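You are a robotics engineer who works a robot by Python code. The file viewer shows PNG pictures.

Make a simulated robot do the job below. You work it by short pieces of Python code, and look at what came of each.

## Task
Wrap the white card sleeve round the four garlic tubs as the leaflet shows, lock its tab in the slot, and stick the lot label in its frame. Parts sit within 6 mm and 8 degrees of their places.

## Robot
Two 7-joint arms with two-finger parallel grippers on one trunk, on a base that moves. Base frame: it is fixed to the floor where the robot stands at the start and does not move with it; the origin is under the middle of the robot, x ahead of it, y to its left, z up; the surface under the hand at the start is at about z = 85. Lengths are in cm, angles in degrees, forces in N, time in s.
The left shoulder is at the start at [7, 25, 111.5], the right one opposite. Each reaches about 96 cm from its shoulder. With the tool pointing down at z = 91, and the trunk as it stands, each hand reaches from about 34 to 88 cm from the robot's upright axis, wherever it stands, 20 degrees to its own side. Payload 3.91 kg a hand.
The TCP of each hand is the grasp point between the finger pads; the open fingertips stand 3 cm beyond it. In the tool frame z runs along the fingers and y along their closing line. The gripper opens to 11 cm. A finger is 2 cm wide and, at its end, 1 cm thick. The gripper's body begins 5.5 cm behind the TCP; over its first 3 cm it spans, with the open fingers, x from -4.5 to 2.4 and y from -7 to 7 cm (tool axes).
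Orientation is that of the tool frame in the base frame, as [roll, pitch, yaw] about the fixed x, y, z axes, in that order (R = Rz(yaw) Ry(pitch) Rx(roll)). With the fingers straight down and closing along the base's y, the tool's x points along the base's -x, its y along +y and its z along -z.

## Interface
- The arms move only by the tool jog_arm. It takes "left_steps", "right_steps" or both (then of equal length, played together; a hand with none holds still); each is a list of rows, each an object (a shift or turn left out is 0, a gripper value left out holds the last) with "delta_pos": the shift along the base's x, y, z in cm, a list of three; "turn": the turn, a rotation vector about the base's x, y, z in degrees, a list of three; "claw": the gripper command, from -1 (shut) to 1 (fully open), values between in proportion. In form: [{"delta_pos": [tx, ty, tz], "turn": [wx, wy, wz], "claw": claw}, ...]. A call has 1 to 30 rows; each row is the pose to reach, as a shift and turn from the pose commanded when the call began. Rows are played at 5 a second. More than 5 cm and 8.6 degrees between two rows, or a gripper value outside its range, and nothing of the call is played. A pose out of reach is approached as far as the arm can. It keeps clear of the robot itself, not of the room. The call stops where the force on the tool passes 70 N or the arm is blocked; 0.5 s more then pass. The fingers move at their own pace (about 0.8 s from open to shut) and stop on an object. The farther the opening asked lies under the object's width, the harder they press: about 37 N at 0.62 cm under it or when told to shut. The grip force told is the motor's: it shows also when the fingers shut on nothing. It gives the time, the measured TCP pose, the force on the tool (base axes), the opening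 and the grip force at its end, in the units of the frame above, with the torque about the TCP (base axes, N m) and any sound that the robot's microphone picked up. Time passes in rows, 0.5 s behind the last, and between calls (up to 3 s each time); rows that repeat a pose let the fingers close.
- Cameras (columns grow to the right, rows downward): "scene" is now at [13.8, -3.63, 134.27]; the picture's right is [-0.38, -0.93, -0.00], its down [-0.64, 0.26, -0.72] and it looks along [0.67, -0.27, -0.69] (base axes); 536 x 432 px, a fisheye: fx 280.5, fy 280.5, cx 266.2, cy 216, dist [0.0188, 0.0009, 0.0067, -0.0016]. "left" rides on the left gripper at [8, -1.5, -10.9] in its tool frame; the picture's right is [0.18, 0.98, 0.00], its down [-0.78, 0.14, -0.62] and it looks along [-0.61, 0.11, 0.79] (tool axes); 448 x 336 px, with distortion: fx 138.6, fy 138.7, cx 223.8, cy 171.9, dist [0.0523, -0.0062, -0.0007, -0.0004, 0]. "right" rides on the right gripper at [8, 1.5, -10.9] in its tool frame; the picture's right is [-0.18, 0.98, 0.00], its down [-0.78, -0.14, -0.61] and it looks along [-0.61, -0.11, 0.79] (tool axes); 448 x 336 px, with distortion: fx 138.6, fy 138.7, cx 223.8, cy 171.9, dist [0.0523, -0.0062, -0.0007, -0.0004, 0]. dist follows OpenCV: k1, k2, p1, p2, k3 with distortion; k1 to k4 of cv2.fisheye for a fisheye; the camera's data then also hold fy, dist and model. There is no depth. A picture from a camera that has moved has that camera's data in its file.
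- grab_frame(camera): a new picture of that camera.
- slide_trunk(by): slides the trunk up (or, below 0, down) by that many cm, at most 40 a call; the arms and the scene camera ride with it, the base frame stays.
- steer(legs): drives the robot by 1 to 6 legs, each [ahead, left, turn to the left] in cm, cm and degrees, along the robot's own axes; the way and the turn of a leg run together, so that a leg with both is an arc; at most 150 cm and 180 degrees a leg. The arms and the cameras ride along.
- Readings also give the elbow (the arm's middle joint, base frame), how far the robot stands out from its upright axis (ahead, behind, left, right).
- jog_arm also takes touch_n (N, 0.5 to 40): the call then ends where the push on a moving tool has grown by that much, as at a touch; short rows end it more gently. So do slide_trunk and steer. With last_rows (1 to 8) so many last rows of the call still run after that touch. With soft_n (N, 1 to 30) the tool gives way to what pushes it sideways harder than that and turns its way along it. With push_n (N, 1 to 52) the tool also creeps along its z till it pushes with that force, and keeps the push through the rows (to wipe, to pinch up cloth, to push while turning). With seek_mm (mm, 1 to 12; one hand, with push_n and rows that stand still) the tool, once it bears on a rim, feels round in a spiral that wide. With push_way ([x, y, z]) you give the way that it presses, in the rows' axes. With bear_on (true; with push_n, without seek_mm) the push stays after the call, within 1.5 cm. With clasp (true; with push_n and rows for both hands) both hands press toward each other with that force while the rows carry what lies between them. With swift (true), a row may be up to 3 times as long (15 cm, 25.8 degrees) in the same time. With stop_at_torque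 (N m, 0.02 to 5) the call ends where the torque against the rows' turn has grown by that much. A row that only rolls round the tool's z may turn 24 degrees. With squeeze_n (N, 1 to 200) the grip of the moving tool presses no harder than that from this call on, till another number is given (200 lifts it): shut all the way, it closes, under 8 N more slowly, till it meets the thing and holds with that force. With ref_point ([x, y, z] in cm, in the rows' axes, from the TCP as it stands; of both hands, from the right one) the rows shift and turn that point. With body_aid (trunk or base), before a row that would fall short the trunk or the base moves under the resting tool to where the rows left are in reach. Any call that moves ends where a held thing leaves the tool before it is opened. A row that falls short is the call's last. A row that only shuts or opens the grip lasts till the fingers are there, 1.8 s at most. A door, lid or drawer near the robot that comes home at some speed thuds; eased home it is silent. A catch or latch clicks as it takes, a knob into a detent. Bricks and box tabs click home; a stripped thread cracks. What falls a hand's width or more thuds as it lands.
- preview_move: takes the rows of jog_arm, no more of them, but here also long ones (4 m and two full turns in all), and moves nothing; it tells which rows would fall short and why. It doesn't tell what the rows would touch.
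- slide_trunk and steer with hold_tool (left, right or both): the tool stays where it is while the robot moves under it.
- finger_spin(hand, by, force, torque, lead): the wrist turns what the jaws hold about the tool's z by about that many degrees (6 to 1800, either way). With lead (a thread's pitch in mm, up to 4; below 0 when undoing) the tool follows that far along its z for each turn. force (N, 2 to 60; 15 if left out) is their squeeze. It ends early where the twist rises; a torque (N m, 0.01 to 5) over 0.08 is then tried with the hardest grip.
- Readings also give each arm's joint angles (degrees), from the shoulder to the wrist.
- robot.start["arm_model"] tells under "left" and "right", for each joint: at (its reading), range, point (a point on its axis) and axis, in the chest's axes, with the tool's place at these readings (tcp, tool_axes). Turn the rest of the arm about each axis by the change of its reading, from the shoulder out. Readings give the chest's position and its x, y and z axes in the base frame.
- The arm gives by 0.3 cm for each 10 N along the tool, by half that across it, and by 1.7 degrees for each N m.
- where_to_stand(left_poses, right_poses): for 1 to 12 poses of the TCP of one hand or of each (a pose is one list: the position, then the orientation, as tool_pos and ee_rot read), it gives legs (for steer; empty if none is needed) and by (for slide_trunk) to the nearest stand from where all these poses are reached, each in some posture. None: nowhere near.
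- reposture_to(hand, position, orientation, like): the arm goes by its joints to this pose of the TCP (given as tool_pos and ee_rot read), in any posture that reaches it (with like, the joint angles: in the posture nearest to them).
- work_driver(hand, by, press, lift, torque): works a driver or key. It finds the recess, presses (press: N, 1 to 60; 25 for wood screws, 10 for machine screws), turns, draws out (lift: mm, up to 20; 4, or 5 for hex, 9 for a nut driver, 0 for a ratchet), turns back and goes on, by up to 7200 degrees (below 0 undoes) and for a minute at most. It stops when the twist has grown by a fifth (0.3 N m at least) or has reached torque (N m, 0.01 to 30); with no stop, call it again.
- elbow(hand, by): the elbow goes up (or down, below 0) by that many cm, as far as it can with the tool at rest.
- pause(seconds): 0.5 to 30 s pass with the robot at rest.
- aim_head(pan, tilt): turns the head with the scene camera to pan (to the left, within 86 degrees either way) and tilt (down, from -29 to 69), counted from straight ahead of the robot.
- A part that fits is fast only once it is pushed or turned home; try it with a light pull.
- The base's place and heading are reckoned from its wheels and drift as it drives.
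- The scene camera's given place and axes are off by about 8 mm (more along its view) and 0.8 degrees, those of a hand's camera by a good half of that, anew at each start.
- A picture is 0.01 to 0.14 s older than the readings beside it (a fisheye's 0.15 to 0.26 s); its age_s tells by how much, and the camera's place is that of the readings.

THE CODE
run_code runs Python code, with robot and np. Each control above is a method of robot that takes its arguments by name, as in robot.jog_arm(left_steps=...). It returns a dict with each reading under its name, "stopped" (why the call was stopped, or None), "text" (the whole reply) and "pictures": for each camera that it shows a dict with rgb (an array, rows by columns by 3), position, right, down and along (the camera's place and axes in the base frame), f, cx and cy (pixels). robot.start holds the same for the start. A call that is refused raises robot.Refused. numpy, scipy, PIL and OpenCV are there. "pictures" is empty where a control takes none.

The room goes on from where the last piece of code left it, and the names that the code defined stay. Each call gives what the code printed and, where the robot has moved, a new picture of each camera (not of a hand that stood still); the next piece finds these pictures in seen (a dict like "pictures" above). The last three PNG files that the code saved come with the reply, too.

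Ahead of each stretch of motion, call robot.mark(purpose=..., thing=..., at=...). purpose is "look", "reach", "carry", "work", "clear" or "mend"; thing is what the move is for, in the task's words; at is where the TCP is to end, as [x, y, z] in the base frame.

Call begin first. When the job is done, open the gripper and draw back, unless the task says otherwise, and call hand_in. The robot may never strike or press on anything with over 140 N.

Request:
begin()

```text
The code runs in /workdir/runs/start0.
clock: 0.0
left_tool_pos: [49.75, -5.43, 118.48]
left_ee_rot: [179.9, 0.0, 180.0]
left_force: [0.1, 1.3, 0.2]
left_moment: [0.02, -0.01, -0.02]
left_opening: 11.02
left_gripper_force: 0.1
left_joint angles: [105.0, 7.4, -68.3, 87.9, -74.9, 113.4, -93.6]
left_elbow: [45.45, 28.18, 122.39]
right_tool_pos: [45.03, -44.34, 114.99]
right_ee_rot: [-180.0, -0.1, 180.0]
right_force: [0.2, 0.5, 1.1]
right_moment: [0.0, 0.0, 0.0]
right_opening: 10.99
right_gripper_force: 0.0
right_joint angles: [121.2, 75.2, -89.9, 109.4, -71.4, 115.3, -141.7]
right_elbow: [17.25, -63.15, 117.72]
trunk travel left (down, up): [-55.0, 39.0]
robot x, y, heading: [-0.13, 0.08, 0.0]
stands out: [54.6, 29.0, 35.5, 70.6]
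chest position: [0.36, -0.31, 111.41]
chest axes: [[1.0, 0.0, -0.0035], [0.0, 1.0, 0.0018], [0.0035, -0.0018, 1.0]]
head pan, tilt: [-22.1, 43.7]
at 0 s; pictures: scene, right, left
```

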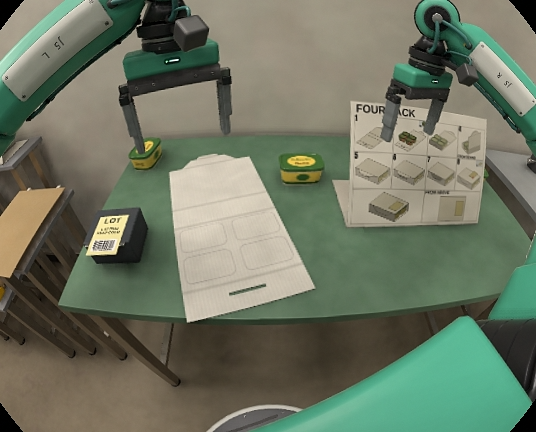

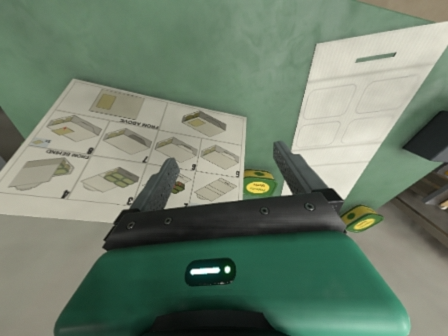

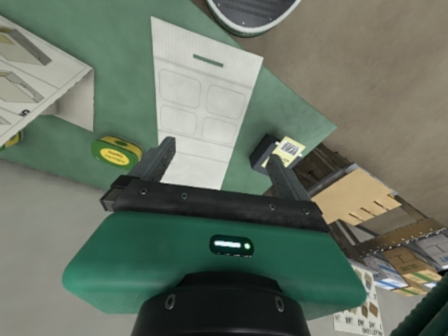

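```python
import cv2, os, json
from PIL import Image
print(robot.start.keys())
P=robot.start['pictures']
for k,v in P.items():
    print(k,{a:(b if a!='rgb' else b.shape) for a,b in v.items()})
def crop(img,box,s,name):
    im=Image.fromarray(img).crop(box)
    im=im.resize((int(im.width*s),int(im.height*s)),Image.LANCZOS)
    im.save(name)
crop(P['scene']['rgb'],(325,90,505,240),6,'a.png')
crop(P['scene']['rgb'],(50,120,340,340),4,'b.png')
im=np.rot90(P['right']['rgb'],2).copy()
crop(im,(190,100,448,270),5,'c.png')
print(robot.start['arm_model'])
```

```text
dict_keys(['stopped', 'text', 'clock', 'left_tool_pos', 'left_ee_rot', 'left_force', 'left_moment', 'left_opening', 'left_gripper_force', 'left_joint angles', 'left_elbow', 'right_tool_pos', 'right_ee_rot', 'right_force', 'right_moment', 'right_opening', 'right_gripper_force', 'right_joint angles', 'right_elbow', 'trunk travel left (down, up)', 'robot x, y, heading', 'stands out', 'chest position', 'chest axes', 'head pan, tilt', 'pictures', 'arm_model'])
scene {'position': array([ 13.8 ,  -3.63, 134.27]), 'right': array([-3.762e-01, -9.265e-01, -4.000e-04]), 'down': array([-0.6429,  0.2614, -0.72  ]), 'along': array([ 0.6672, -0.2706, -0.694 ]), 'f': 280.5, 'cx': 266.2, 'cy': 216.0, 'fy': 280.5, 'dist': array([ 0.0188,  0.0009,  0.0067, -0.0016]), 'model': 'fisheye', 'age_s': 0.184, 'rgb': (432, 536, 3)}
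right {'position': array([ 36.75, -43.05, 125.78]), 'right': array([0.1781, 0.984 , 0.    ]), 'down': array([ 0.7754, -0.1403,  0.6156]), 'along': array([ 0.6057, -0.1096, -0.788 ]), 'f': 138.6, 'cx': 223.8, 'cy': 171.9, 'fy': 138.7, 'dist': array([ 0.0523, -0.0062, -0.0007, -0.0004,  0.    ]), 'model': 'radial', 'age_s': 0.047, 'rgb': (336, 448, 3)}
left {'position': array([ 41.69,  -6.96, 129.43]), 'right': array([-1.807e-01,  9.835e-01,  7.000e-04]), 'down': array([0.776 , 0.1422, 0.6145]), 'along': array([ 0.6043,  0.1116, -0.7889]), 'f': 138.6, 'cx': 223.8, 'cy': 171.9, 'fy': 138.7, 'dist': array([ 0.0523, -0.0062, -0.0007, -0.0004,  0.    ]), 'model': 'radial', 'age_s': 0.023, 'rgb': (336, 448, 3)}
{'left': {'at': [105.01, 7.43, -68.29, 87.86, -74.93, 113.39, -93.59], 'range': [[-66.0, 170.0], [-23.0, 147.0], [-147.0, 147.0], [2.0, 144.0], [-164.0, 164.0], [-115.0, 115.0], [-172.0, 172.0]], 'point': [[6.61, 17.64, 0.02], [6.61, 25.2, 0.01], [18.09, 26.76, 3.13], [44.93, 28.55, 11.19], [47.48, 18.05, 16.41], [48.86, -4.98, 26.46], [48.9, -4.99, 20.96]], 'axis': [[0.0, -1.0, 0.0018], [-0.2623, 0.0018, 0.965], [-0.9569, -0.1297, -0.2599], [0.2898, -0.3685, -0.8833], [-0.0546, 0.9151, -0.3996], [0.998, 0.0626, 0.007], [-0.0072, 0.0024, 1.0]], 'slides': [False, False, False, False, False, False, False], 'tcp': [48.99, -5.02, 7.46], 'tool_axes': [[-1.0, 0.0, -0.0072], [0.0, 1.0, -0.0024], [0.0072, -0.0024, -1.0]]}, 'right': {'at': [121.17, 75.24, -89.94, 109.44, -71.41, 115.34, -141.71], 'range': [[-66.0, 170.0], [-23.0, 147.0], [-147.0, 147.0], [2.0, 144.0], [-164.0, 164.0], [-115.0, 115.0], [-172.0, 172.0]], 'point': [[6.61, -17.24, 0.09], [6.61, -24.8, 0.1], [9.22, -36.4, 1.71], [16.96, -62.95, 6.48], [26.28, -57.94, 12.17], [44.03, -43.78, 23.0], [44.07, -43.81, 17.5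]], 'axis': [[0.0, -1.0, 0.0018], [0.5205, -0.0016, -0.8539], [0.2175, -0.9668, 0.1344], [-0.5214, 0.0013, 0.8533], [0.7057, 0.5628, 0.4304], [-0.6209, 0.7839, -0.007], [0.0065, -0.0038, -1.0]], 'slides': [False, False, False, False, False, False, False], 'tcp': [44.16, -43.86, 4.0], 'tool_axes': [[-1.0, -0.0015, -0.0065], [-0.0015, 1.0, -0.0038], [0.0065, -0.0038, -1.0]]}}
at 0 s; pictures: a.png, b.png, c.png
```

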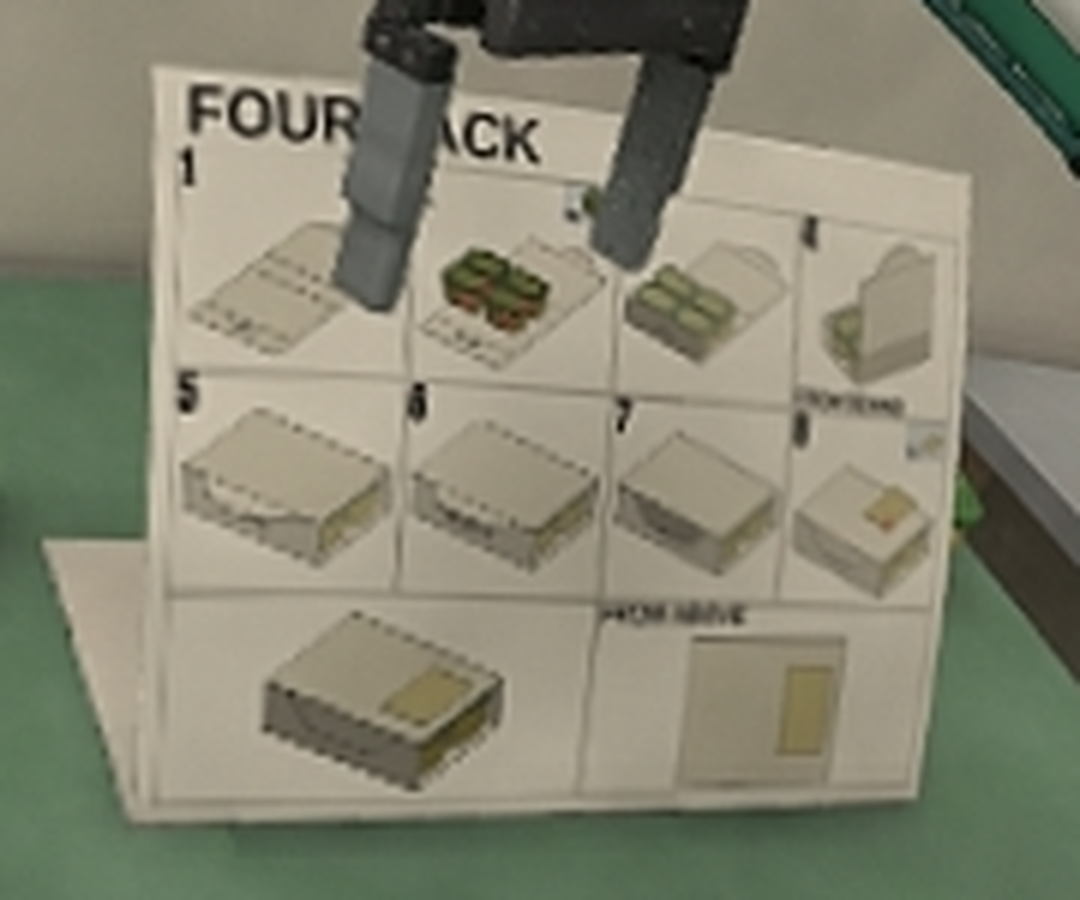

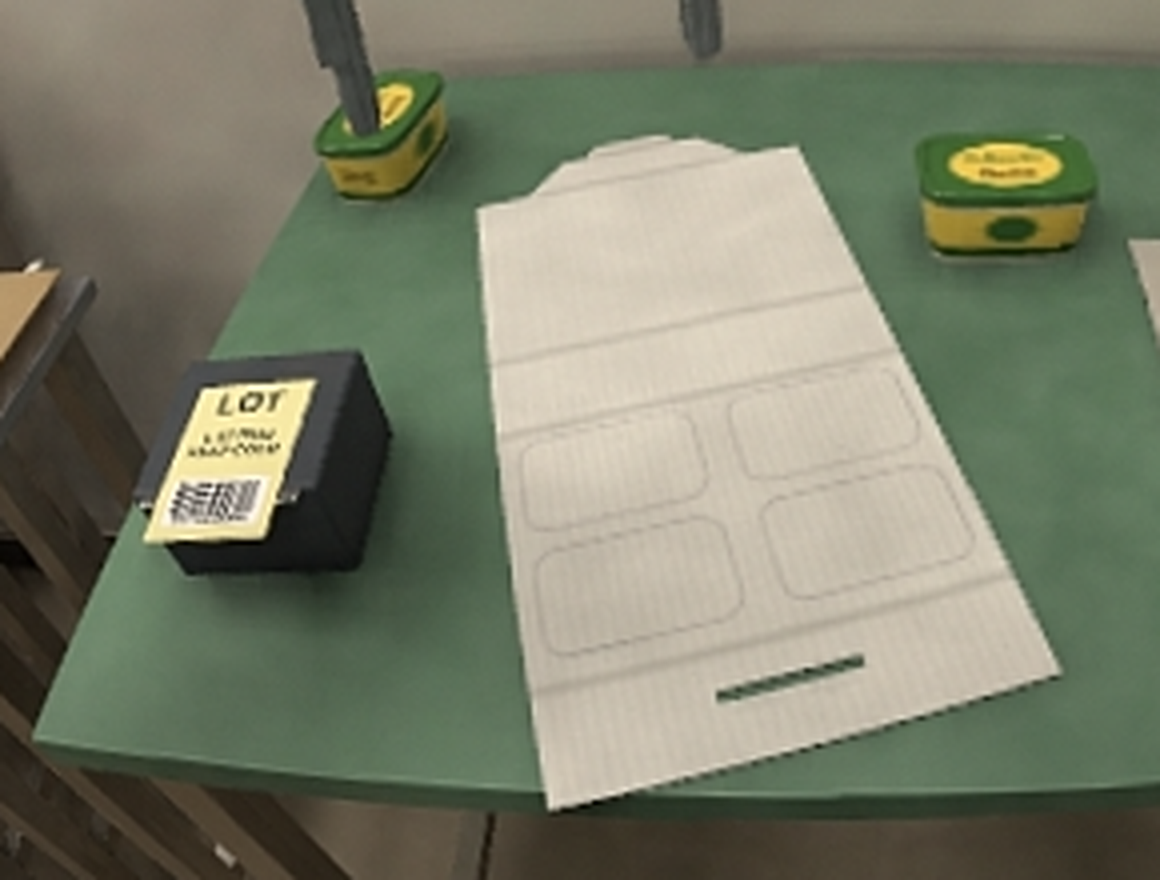

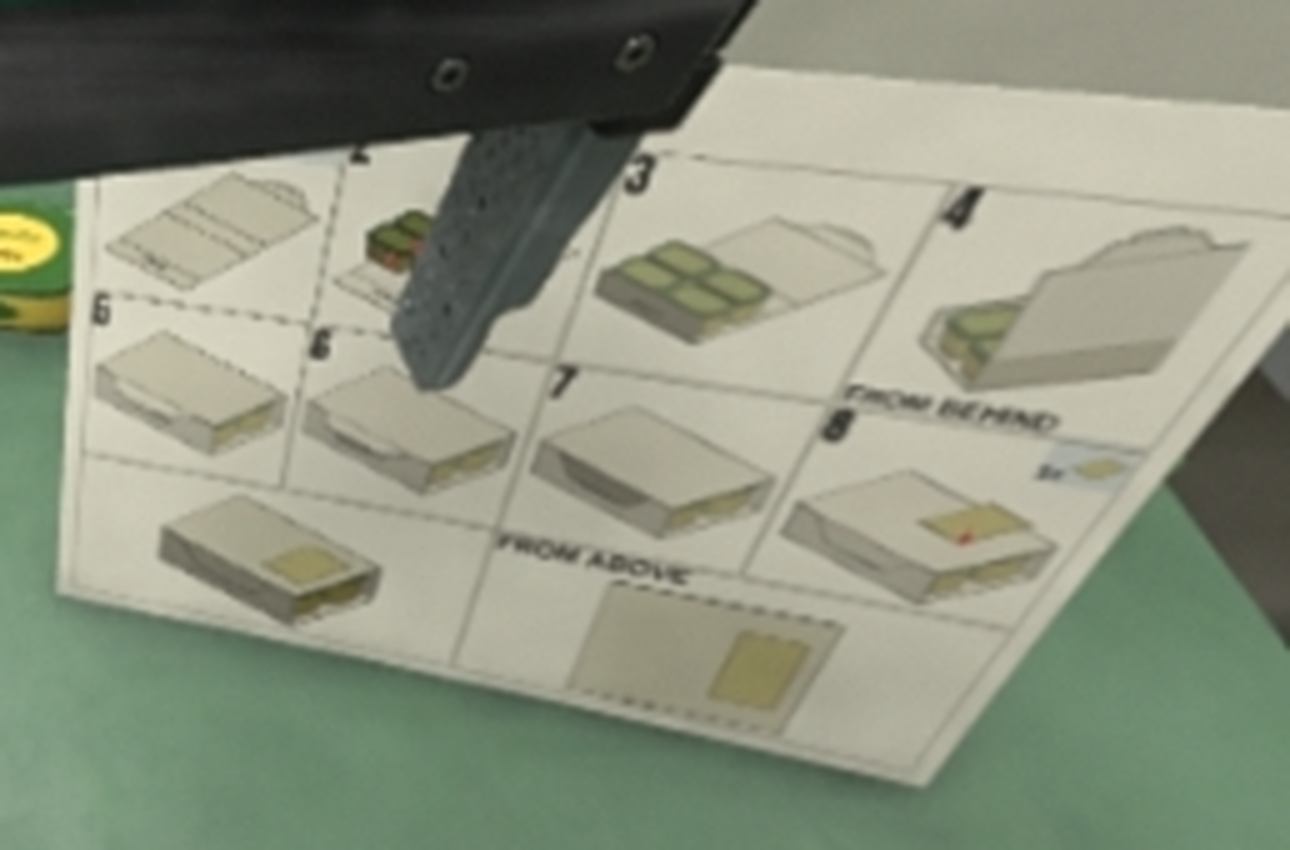

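```python
from scipy.spatial.transform import Rotation as Rot
def project(cam,X):
    X=np.asarray(X,float); sh=X.shape[:-1]; X=X.reshape(-1,3)
    d=X-cam['position']
    x=d@cam['right']; y=d@cam['down']; z=d@cam['along']
    k=cam['dist']
    if cam['model']=='fisheye':
        r=np.hypot(x,y); th=np.arctan2(r,z)
        td=th*(1+k[0]*th**2+k[1]*th**4+k[2]*th**6+k[3]*th**8)
        s=td/np.maximum(r,1e-9); u=x*s; v=y*s
    else:
        zz=np.where(z>1e-3,z,1e-3)
        a=x/zz;b=y/zz;r2=a*a+b*b
        f=1+k[0]*r2+k[1]*r2**2+k[4]*r2**3
        u=a*f+2*k[2]*a*b+k[3]*(r2+2*a*a); v=b*f+k[2]*(r2+2*b*b)+2*k[3]*a*b
        bad=(z<=1e-3)|(r2>5.5); u=np.where(bad,1e3,u); v=np.where(bad,1e3,v)
    return np.stack([u*cam['f']+cam['cx'],v*cam['fy']+cam['cy']],-1).reshape(*sh,2)
def ray(cam,uv):
    K=np.array([[cam['f'],0,cam['cx']],[0,cam['fy'],cam['cy']],[0,0,1]])
    p=np.asarray(uv,float).reshape(-1,1,2)
    if cam['model']=='fisheye': q=cv2.fisheye.undistortPoints(p,K,np.array(cam['dist'],float))
    else: q=cv2.undistortPointsIter(p,K,np.array(cam['dist'],float),None,None,(cv2.TERM_CRITERIA_COUNT|cv2.TERM_CRITERIA_EPS,100,1e-9))
    q=q.reshape(-1,2)
    d=q[:,:1]*cam['right']+q[:,1:]*cam['down']+cam['along']
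    d/=np.linalg.norm(d,axis=1,keepdims=True)
    return d[0] if np.ndim(uv)==1 else d
def onz(cam,uv,z):
    d=ray(cam,uv); t=(z-cam['position'][2])/d[...,2]
    return cam['position']+d*np.asarray(t)[...,None]
def tri(obs):
    A=np.zeros((3,3));b=np.zeros(3)
    for c,uv in obs:
        d=ray(c,uv);M=np.eye(3)-np.outer(d,d);A+=M;b+=M@c['position']
    X=np.linalg.solve(A,b)
    return X,[np.round(project(c,X)-uv,1) for c,uv in obs]
def avg(name,n=8):
    fr=[robot.grab_frame(camera=name)['pictures'][name] for i in range(n)]
    c=dict(fr[-1]); c['rgb']=np.clip(np.mean([f['rgb'].astype(float) for f in fr],0)+.5,0,255).astype(np.uint8); return c
def topdown(cam,z,xr,yr,s=12,name=None,grid=5):
    xs=np.arange(xr[1],xr[0],-1/s); ys=np.arange(yr[1],yr[0],-1/s)
    X,Y=np.meshgrid(xs,ys,indexing='ij')
    uv=project(cam,np.stack([X,Y,np.full_like(X,z)],-1)).astype(np.float32)
    im=cv2.remap(cam['rgb'],uv[...,0],uv[...,1],cv2.INTER_CUBIC)
    if grid:
        for x in np.arange(np.ceil(xr[0]/grid)*grid,xr[1],grid):
            r=int(round((xr[1]-x)*s)); cv2.putText(im,'%g'%x,(2,r-2),0,.4,(255,0,0),1)
            for y in np.arange(np.ceil(yr[0]/grid)*grid,yr[1],grid):
                c=int(round((yr[1]-y)*s)); cv2.drawMarker(im,(c,r),(255,0,0),0,5,1)
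        for y in np.arange(np.ceil(yr[0]/grid)*grid,yr[1],grid):
            c=int(round((yr[1]-y)*s)); cv2.putText(im,'%g'%y,(c+2,12),0,.4,(255,0,0),1)
    if name: Image.fromarray(im).save(name)
    return im
S0=avg('scene');L0=avg('left');R0=avg('right')
print(S0['position'],L0['position'],R0['position'])
topdown(S0,85,(20,100),(-80,35),10,'a.png')
topdown(L0,85,(20,100),(-80,35),10,'b.png')
topdown(R0,85,(20,100),(-80,35),10,'c.png')
```

```text
[ 13.8   -3.63 134.27] [ 41.69  -6.96 129.43] [ 36.75 -43.05 125.78]
at 0 s; pictures: a.png, b.png, c.png
```

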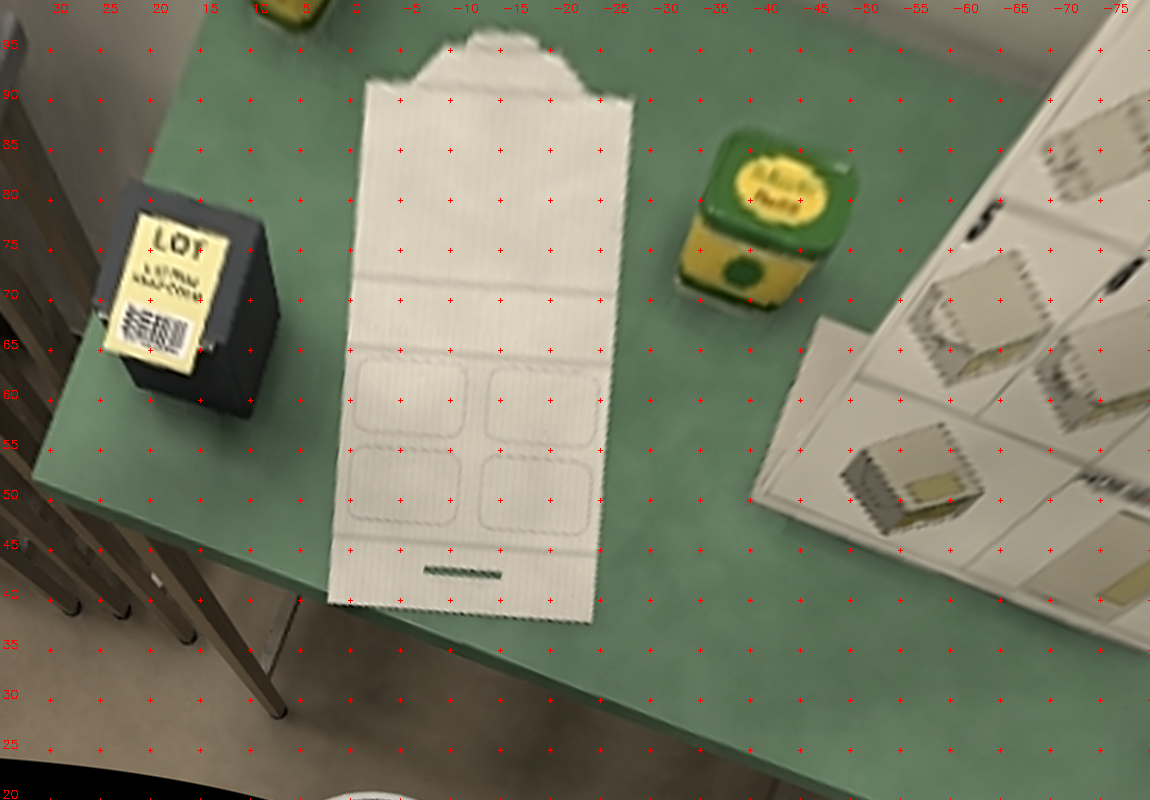

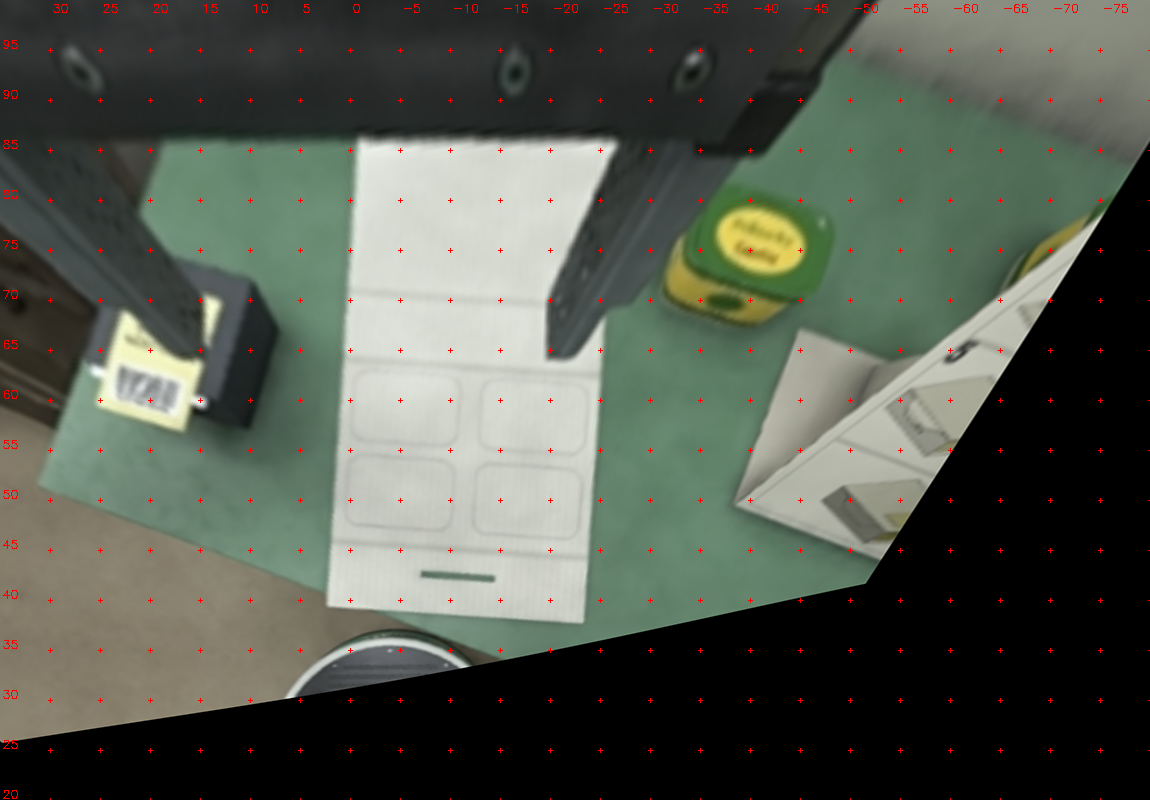

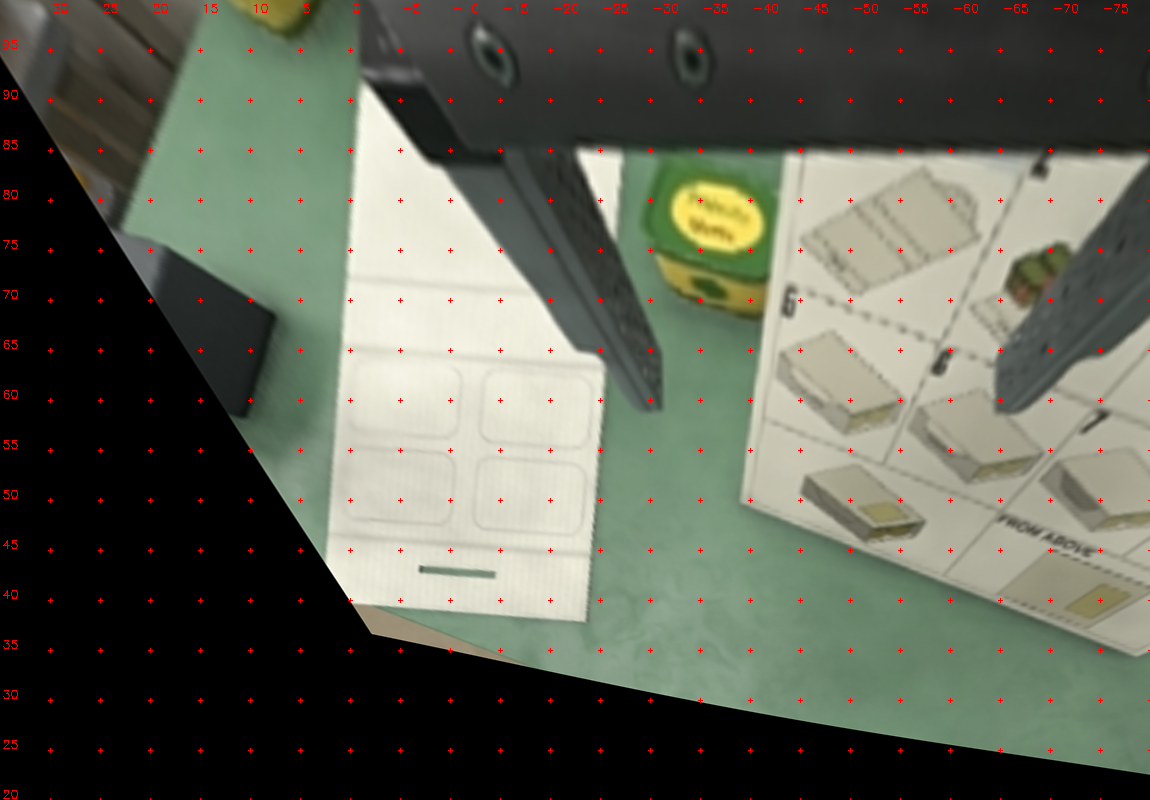

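```python
topdown(S0,85,(-10,125),(-135,45),6,'a.png',10)
crop(S0['rgb'],(0,0,536,432),2.2,'b.png')
crop(np.rot90(L0['rgb'],2).copy(),(0,0,448,336),2.6,'c.png')
```

```text
at 0 s; pictures: a.png, b.png, c.png
```

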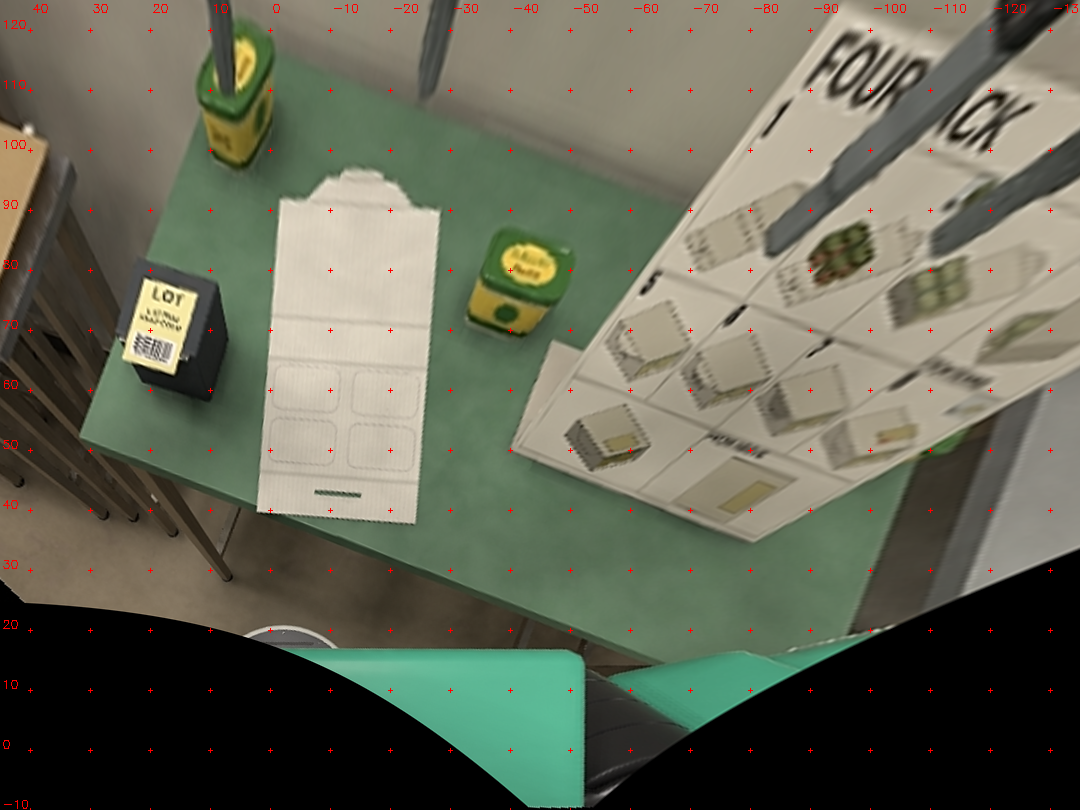

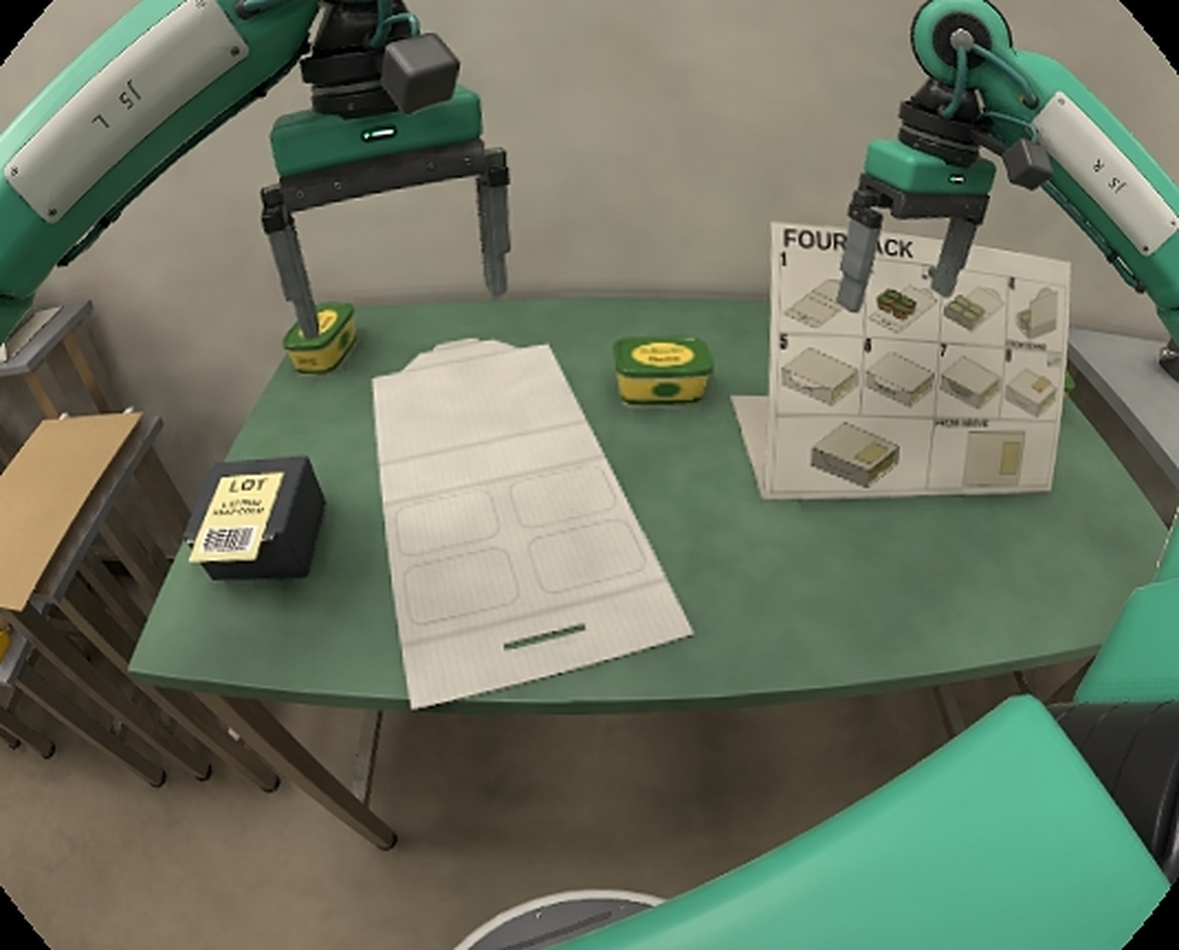

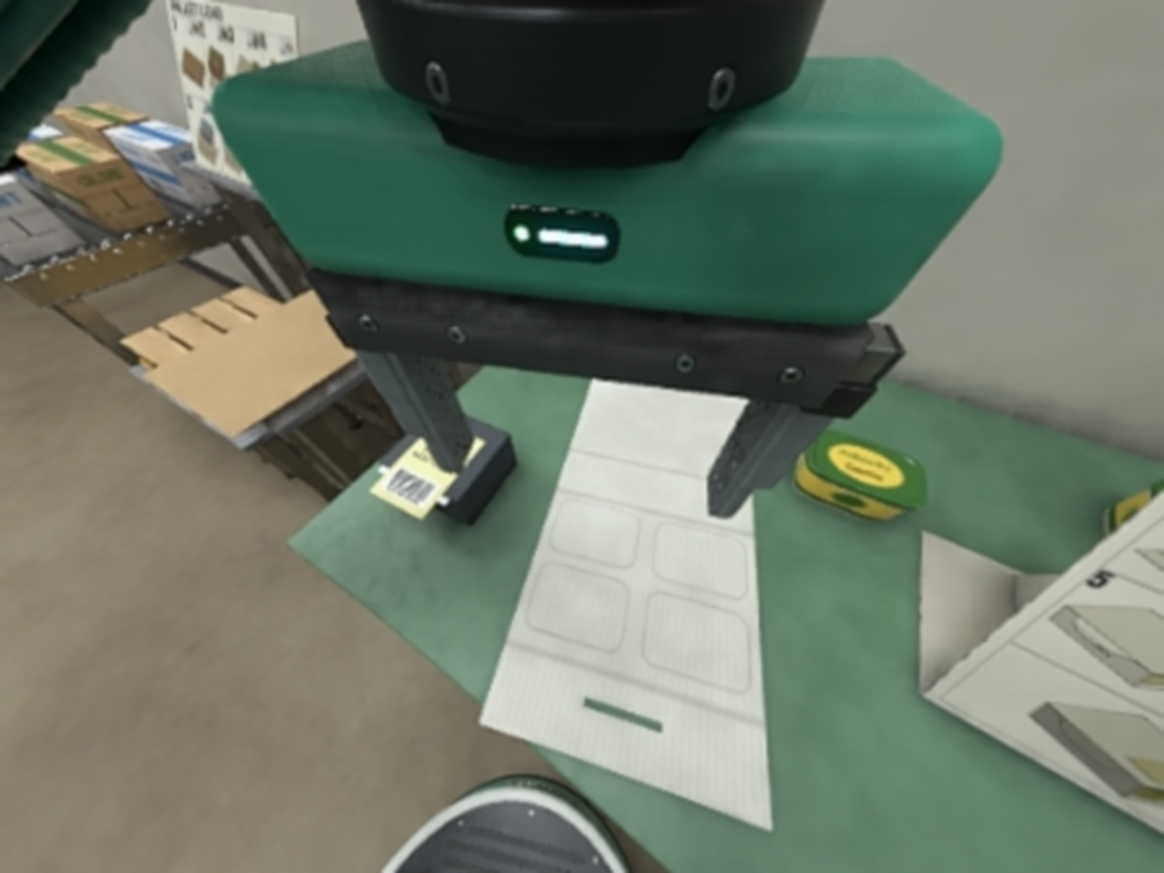

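```python
def zoom(cam,box,s,name,pts=None,step=10):
    x0,y0,x1,y1=box
    M=np.array([[s,0,-x0*s],[0,s,-y0*s]],float)
    im=cv2.warpAffine(cam['rgb'],M,(int((x1-x0)*s),int((y1-y0)*s)),flags=cv2.INTER_CUBIC)
    if step:
        for x in range(int(np.ceil(x0/step)*step),x1,step):
            cv2.line(im,(int((x-x0)*s),0),(int((x-x0)*s),6),(255,0,0),1); cv2.putText(im,str(x),(int((x-x0)*s)+2,16),0,.38,(255,0,0),1)
        for y in range(int(np.ceil(y0/step)*step),y1,step):
            cv2.line(im,(0,int((y-y0)*s)),(6,int((y-y0)*s)),(255,0,0),1); cv2.putText(im,str(y),(8,int((y-y0)*s)+4),0,.38,(255,0,0),1)
    if pts is not None:
        for p in np.asarray(pts).reshape(-1,2):
            cv2.circle(im,(int(round((p[0]-x0)*s)),int(round((p[1]-y0)*s))),2,(255,0,255),-1)
    if name: Image.fromarray(im).save(name)
    return im
zoom(S0,(150,140,330,330),6,'a.png')
zoom(L0,(130,0,290,200),6,'b.png')
zoom(R0,(270,10,448,240),5,'c.png')
```

```text
at 0 s; pictures: a.png, b.png, c.png
```

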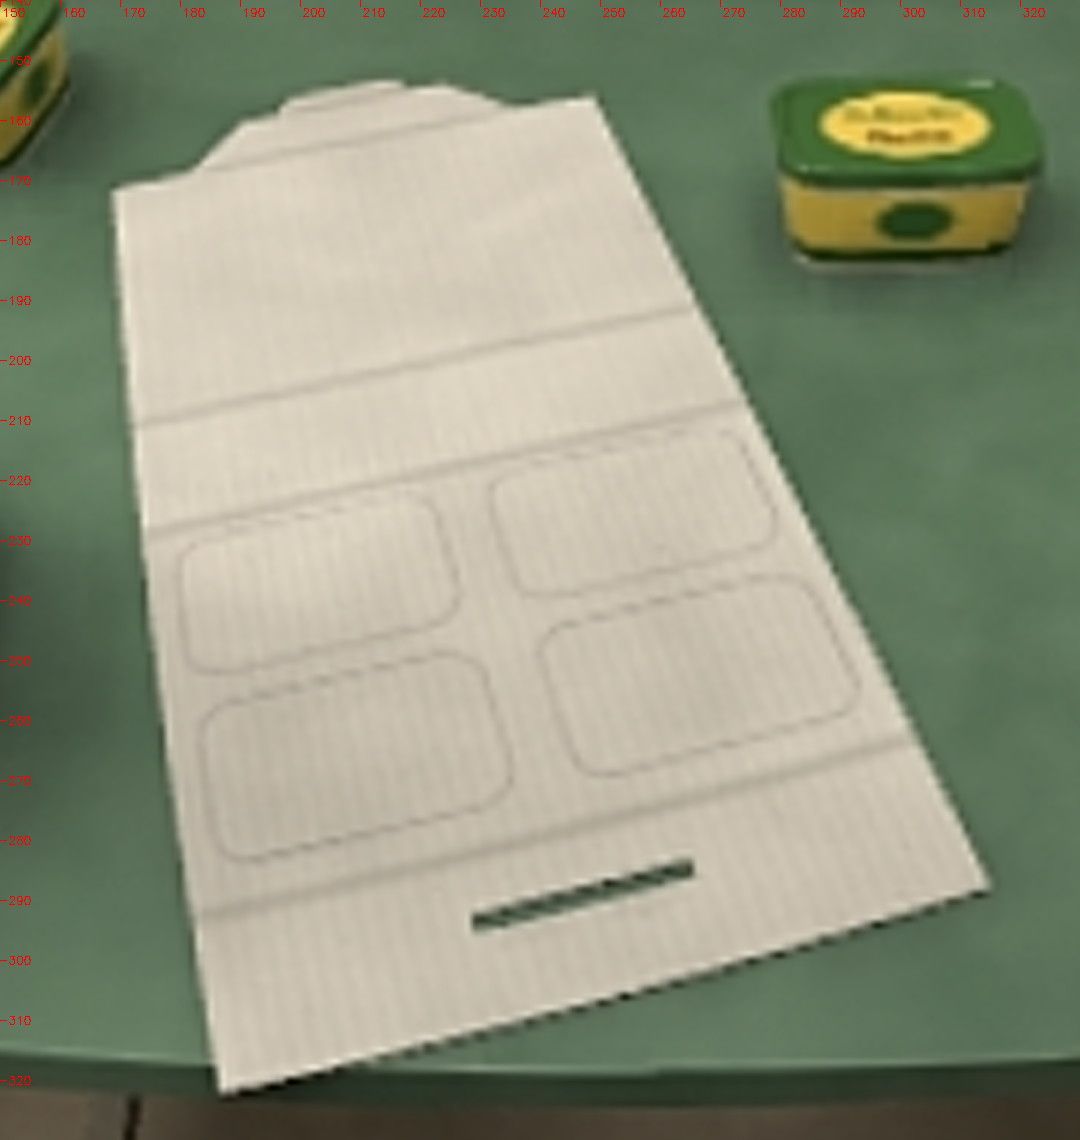

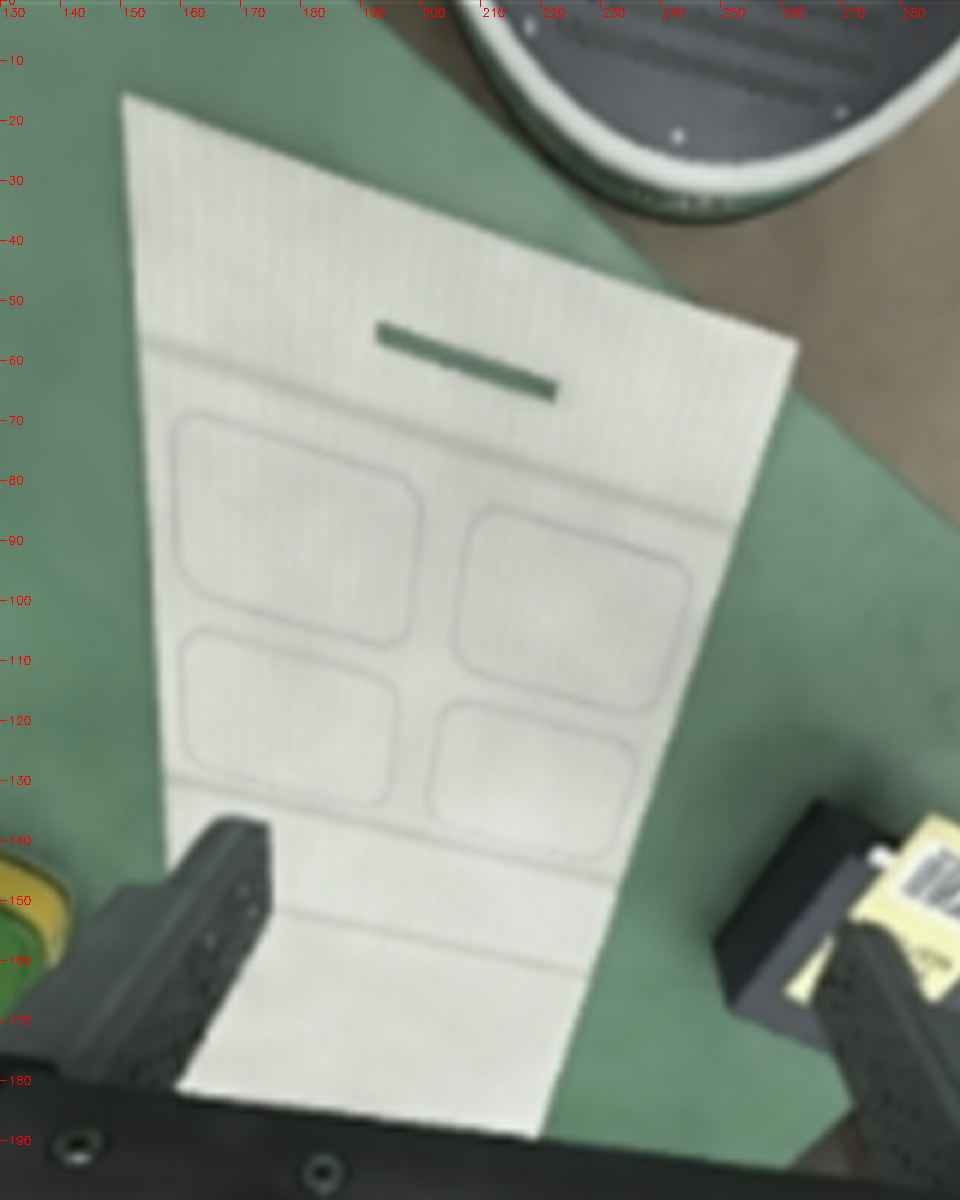

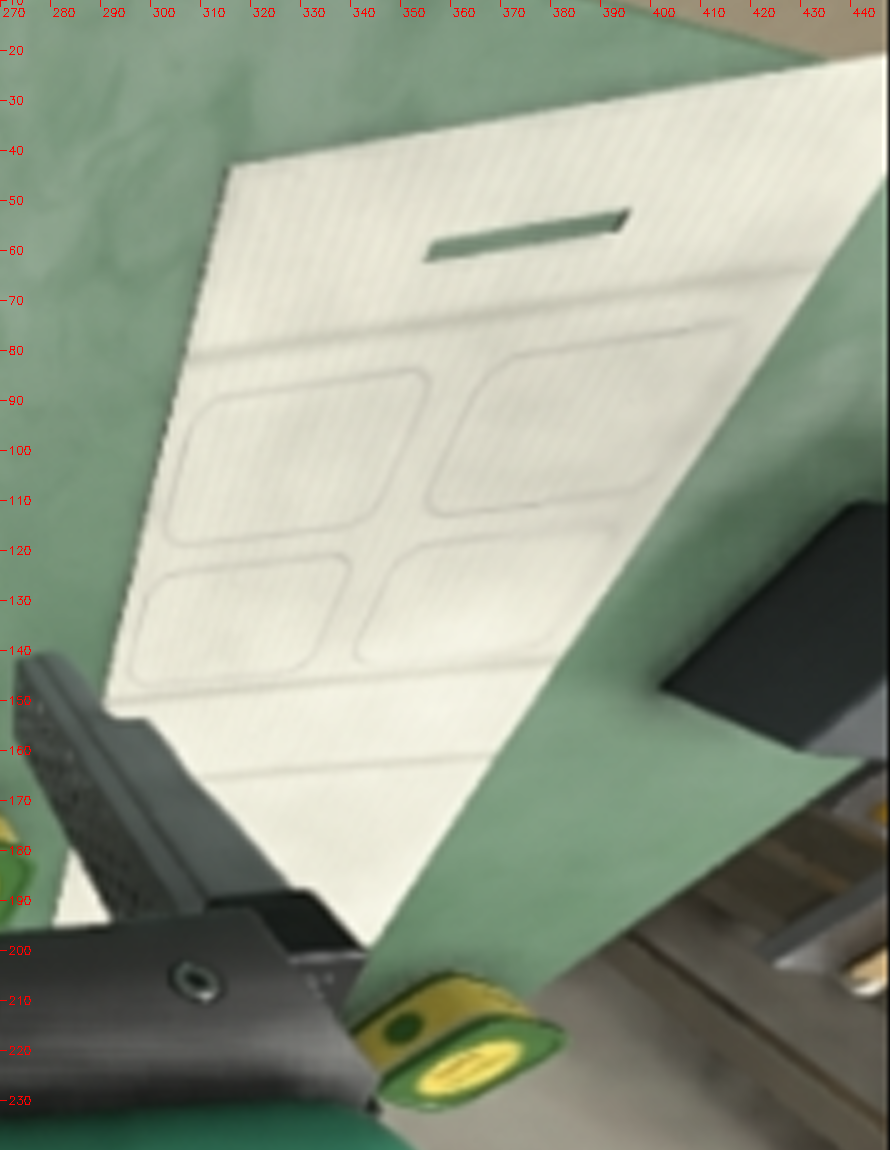

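```python
sS=lambda x,y:np.array([150+x/6,140+y/6]); sL=lambda x,y:np.array([130+x/6,y/6]); sR=lambda x,y:np.array([270+x/5,10+y/5])
pts={
 'FR':[(S0,sS(990,886)),(L0,sL(122,92)),(R0,sR(231,165))],
 'FL':[(S0,sS(220,1093)),(L0,sL(799,343))],
 'c1R':[(S0,sS(912,741)),(L0,sL(139,342)),(R0,sR(190,358))],
 'c1L':[(S0,sS(197,915)),(L0,sL(738,528)),(R0,sR(822,267))],
 'c2R':[(S0,sS(743,402)),(L0,sL(164,779)),(R0,sR(106,701))],
 'c2L':[(S0,sS(144,531)),(L0,sL(618,883)),(R0,sR(557,661))],
 'c3R':[(S0,sS(696,310))],
 'c3L':[(S0,sS(135,424)),(L0,sL(591,974)),(R0,sR(497,757))],
 'slR':[(S0,sS(692,867)),(L0,sL(377,331)),(R0,sR(428,252))],
 'slL':[(S0,sS(473,922)),(L0,sL(557,393)),(R0,sR(626,219))],
 'BL':[(S0,sS(114,189))],'BR':[(S0,sS(595,96))]}
for k,o in pts.items():
    s=' '.join(str(np.round(onz(c,uv,85.2)[:2],1)) for c,uv in o)
    if len(o)>1:
        X,e=tri(o); print(k,np.round(X,2),e,s)
    else: print(k,s)
# leaflet
A=onz(S0,np.array([346.5,226.5]),85);B=onz(S0,np.array([478,223]),85);print(A,B,np.linalg.norm(A-B),np.degrees(np.arctan2(*(A-B)[[0,1]])))
u=(B-A)/np.linalg.norm(B-A)
for Pq,uv in ((A,(350.5,101)),(B,(487,119))):
    d=ray(S0,np.array(uv,float)); t=((Pq-S0['position'])@u)/(d@u); print(S0['position']+t*d)
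for uv in [(59,304),(332,180),(300,318),(480,300),(520,262),(250,133),(340,136),(130,165)]: print(uv,np.round(onz(S0,np.array(uv,float),85),1))
```

```text
FR [ 37.72 -23.63  85.18] [array([-1.9,  0.7]), array([-2.1, -0.6]), array([ 0. , -0.7])] [ 37.7 -24.1] [ 37.7 -23.2] [ 37.8 -23.6]
FL [39.46  2.23 85.57] [array([-0.,  0.]), array([-0., -0.])] [39.7  2.3] [39.4  2.3]
c1R [ 44.32 -23.96  85.29] [array([-1.7,  0.3]), array([-1.5, -0.4]), array([-0.2, -0.6])] [ 44.3 -24.4] [ 44.3 -23.6] [ 44.5 -23.8]
c1L [46.17  1.6  85.62] [array([-0.4,  0.3]), array([-1.2,  1.6]), array([ 2. , -2.3])] [46.5  1.5] [45.8  1.9] [46.6  1.9]
c2R [ 62.77 -25.36  85.41] [array([-0.9,  1.3]), array([-1.6,  0.7]), array([ 0.4, -0.4])] [ 63.4 -25.9] [ 62.5 -24.9] [ 63.  -25.4]
c2L [64.5   0.2  85.71] [array([0.2, 1.2]), array([-1. ,  1.7]), array([ 1.4, -1.3])] [65.5  0.2] [64.1  0.5] [65.3  0.6]
c3R [ 70.  -26.4]
c3L [71.18 -0.24 85.78] [array([-0.4,  1.2]), array([-1.4,  1.8]), array([ 1.2, -1.6])] [72.3 -0.4] [70.7  0.2] [72.3  0.3]
slR [ 42.29 -14.68  85.35] [array([-1.4,  0.4]), array([-1.4,  0.6]), array([ 0.5, -1.3])] [ 42.4 -15. ] [ 42.1 -14.4] [ 42.5 -14.6]
slL [42.84 -7.2  85.46] [array([-0.8,  0.3]), array([-1. ,  0.9]), array([ 0.9, -1.3])] [43.  -7.4] [42.6 -7. ] [43.1 -7. ]
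BL [91.6 -1.7]
BR [ 89.6 -28.3]
[ 50.1058638  -40.00951852  85.        ] [ 34.40391497 -80.63058783  85.        ] 43.55022926430308 21.1338554770577
[ 64.07159879 -45.40793023 111.74132553]
[ 48.71906231 -86.16406381 111.78091427]
(59, 304) [52.2 31.4 85. ]
(332, 180) [ 68.1 -47.   85. ]
(300, 318) [ 32.8 -18.3  85. ]
(480, 300) [ 16.6 -58.1  85. ]
(520, 262) [ 16.8 -82.2  85. ]
(250, 133) [105.7 -34.3  85. ]
(340, 136) [ 91.6 -65.9  85. ]
(130, 165) [102.8  11.5  85. ]
at 0 s; pictures: none, as the robot has not moved
```

```python
a=zoom(S0,(270,145,335,195),9,None,step=5); b=zoom(L0,(82,125,147,175),9,None,step=5); c=zoom(R0,(232,160,297,210),9,None,step=5); d=zoom(S0,(115,128,180,178),9,None,step=5)
Image.fromarray(np.vstack([np.hstack([a,b]),np.hstack([c,d])])).save('a.png')
a=zoom(S0,(80,200,155,270),8,None,step=5); b=zoom(L0,(240,120,315,190),8,None,step=5)
Image.fromarray(np.hstack([a,b])).save('b.png')
a=zoom(S0,(465,150,515,200),10,None,step=5); b=zoom(L0,(0,115,50,165),10,None,step=5)
Image.fromarray(np.hstack([a,b])).save('c.png')
```

```text
at 0 s; pictures: a.png, b.png, c.png
```

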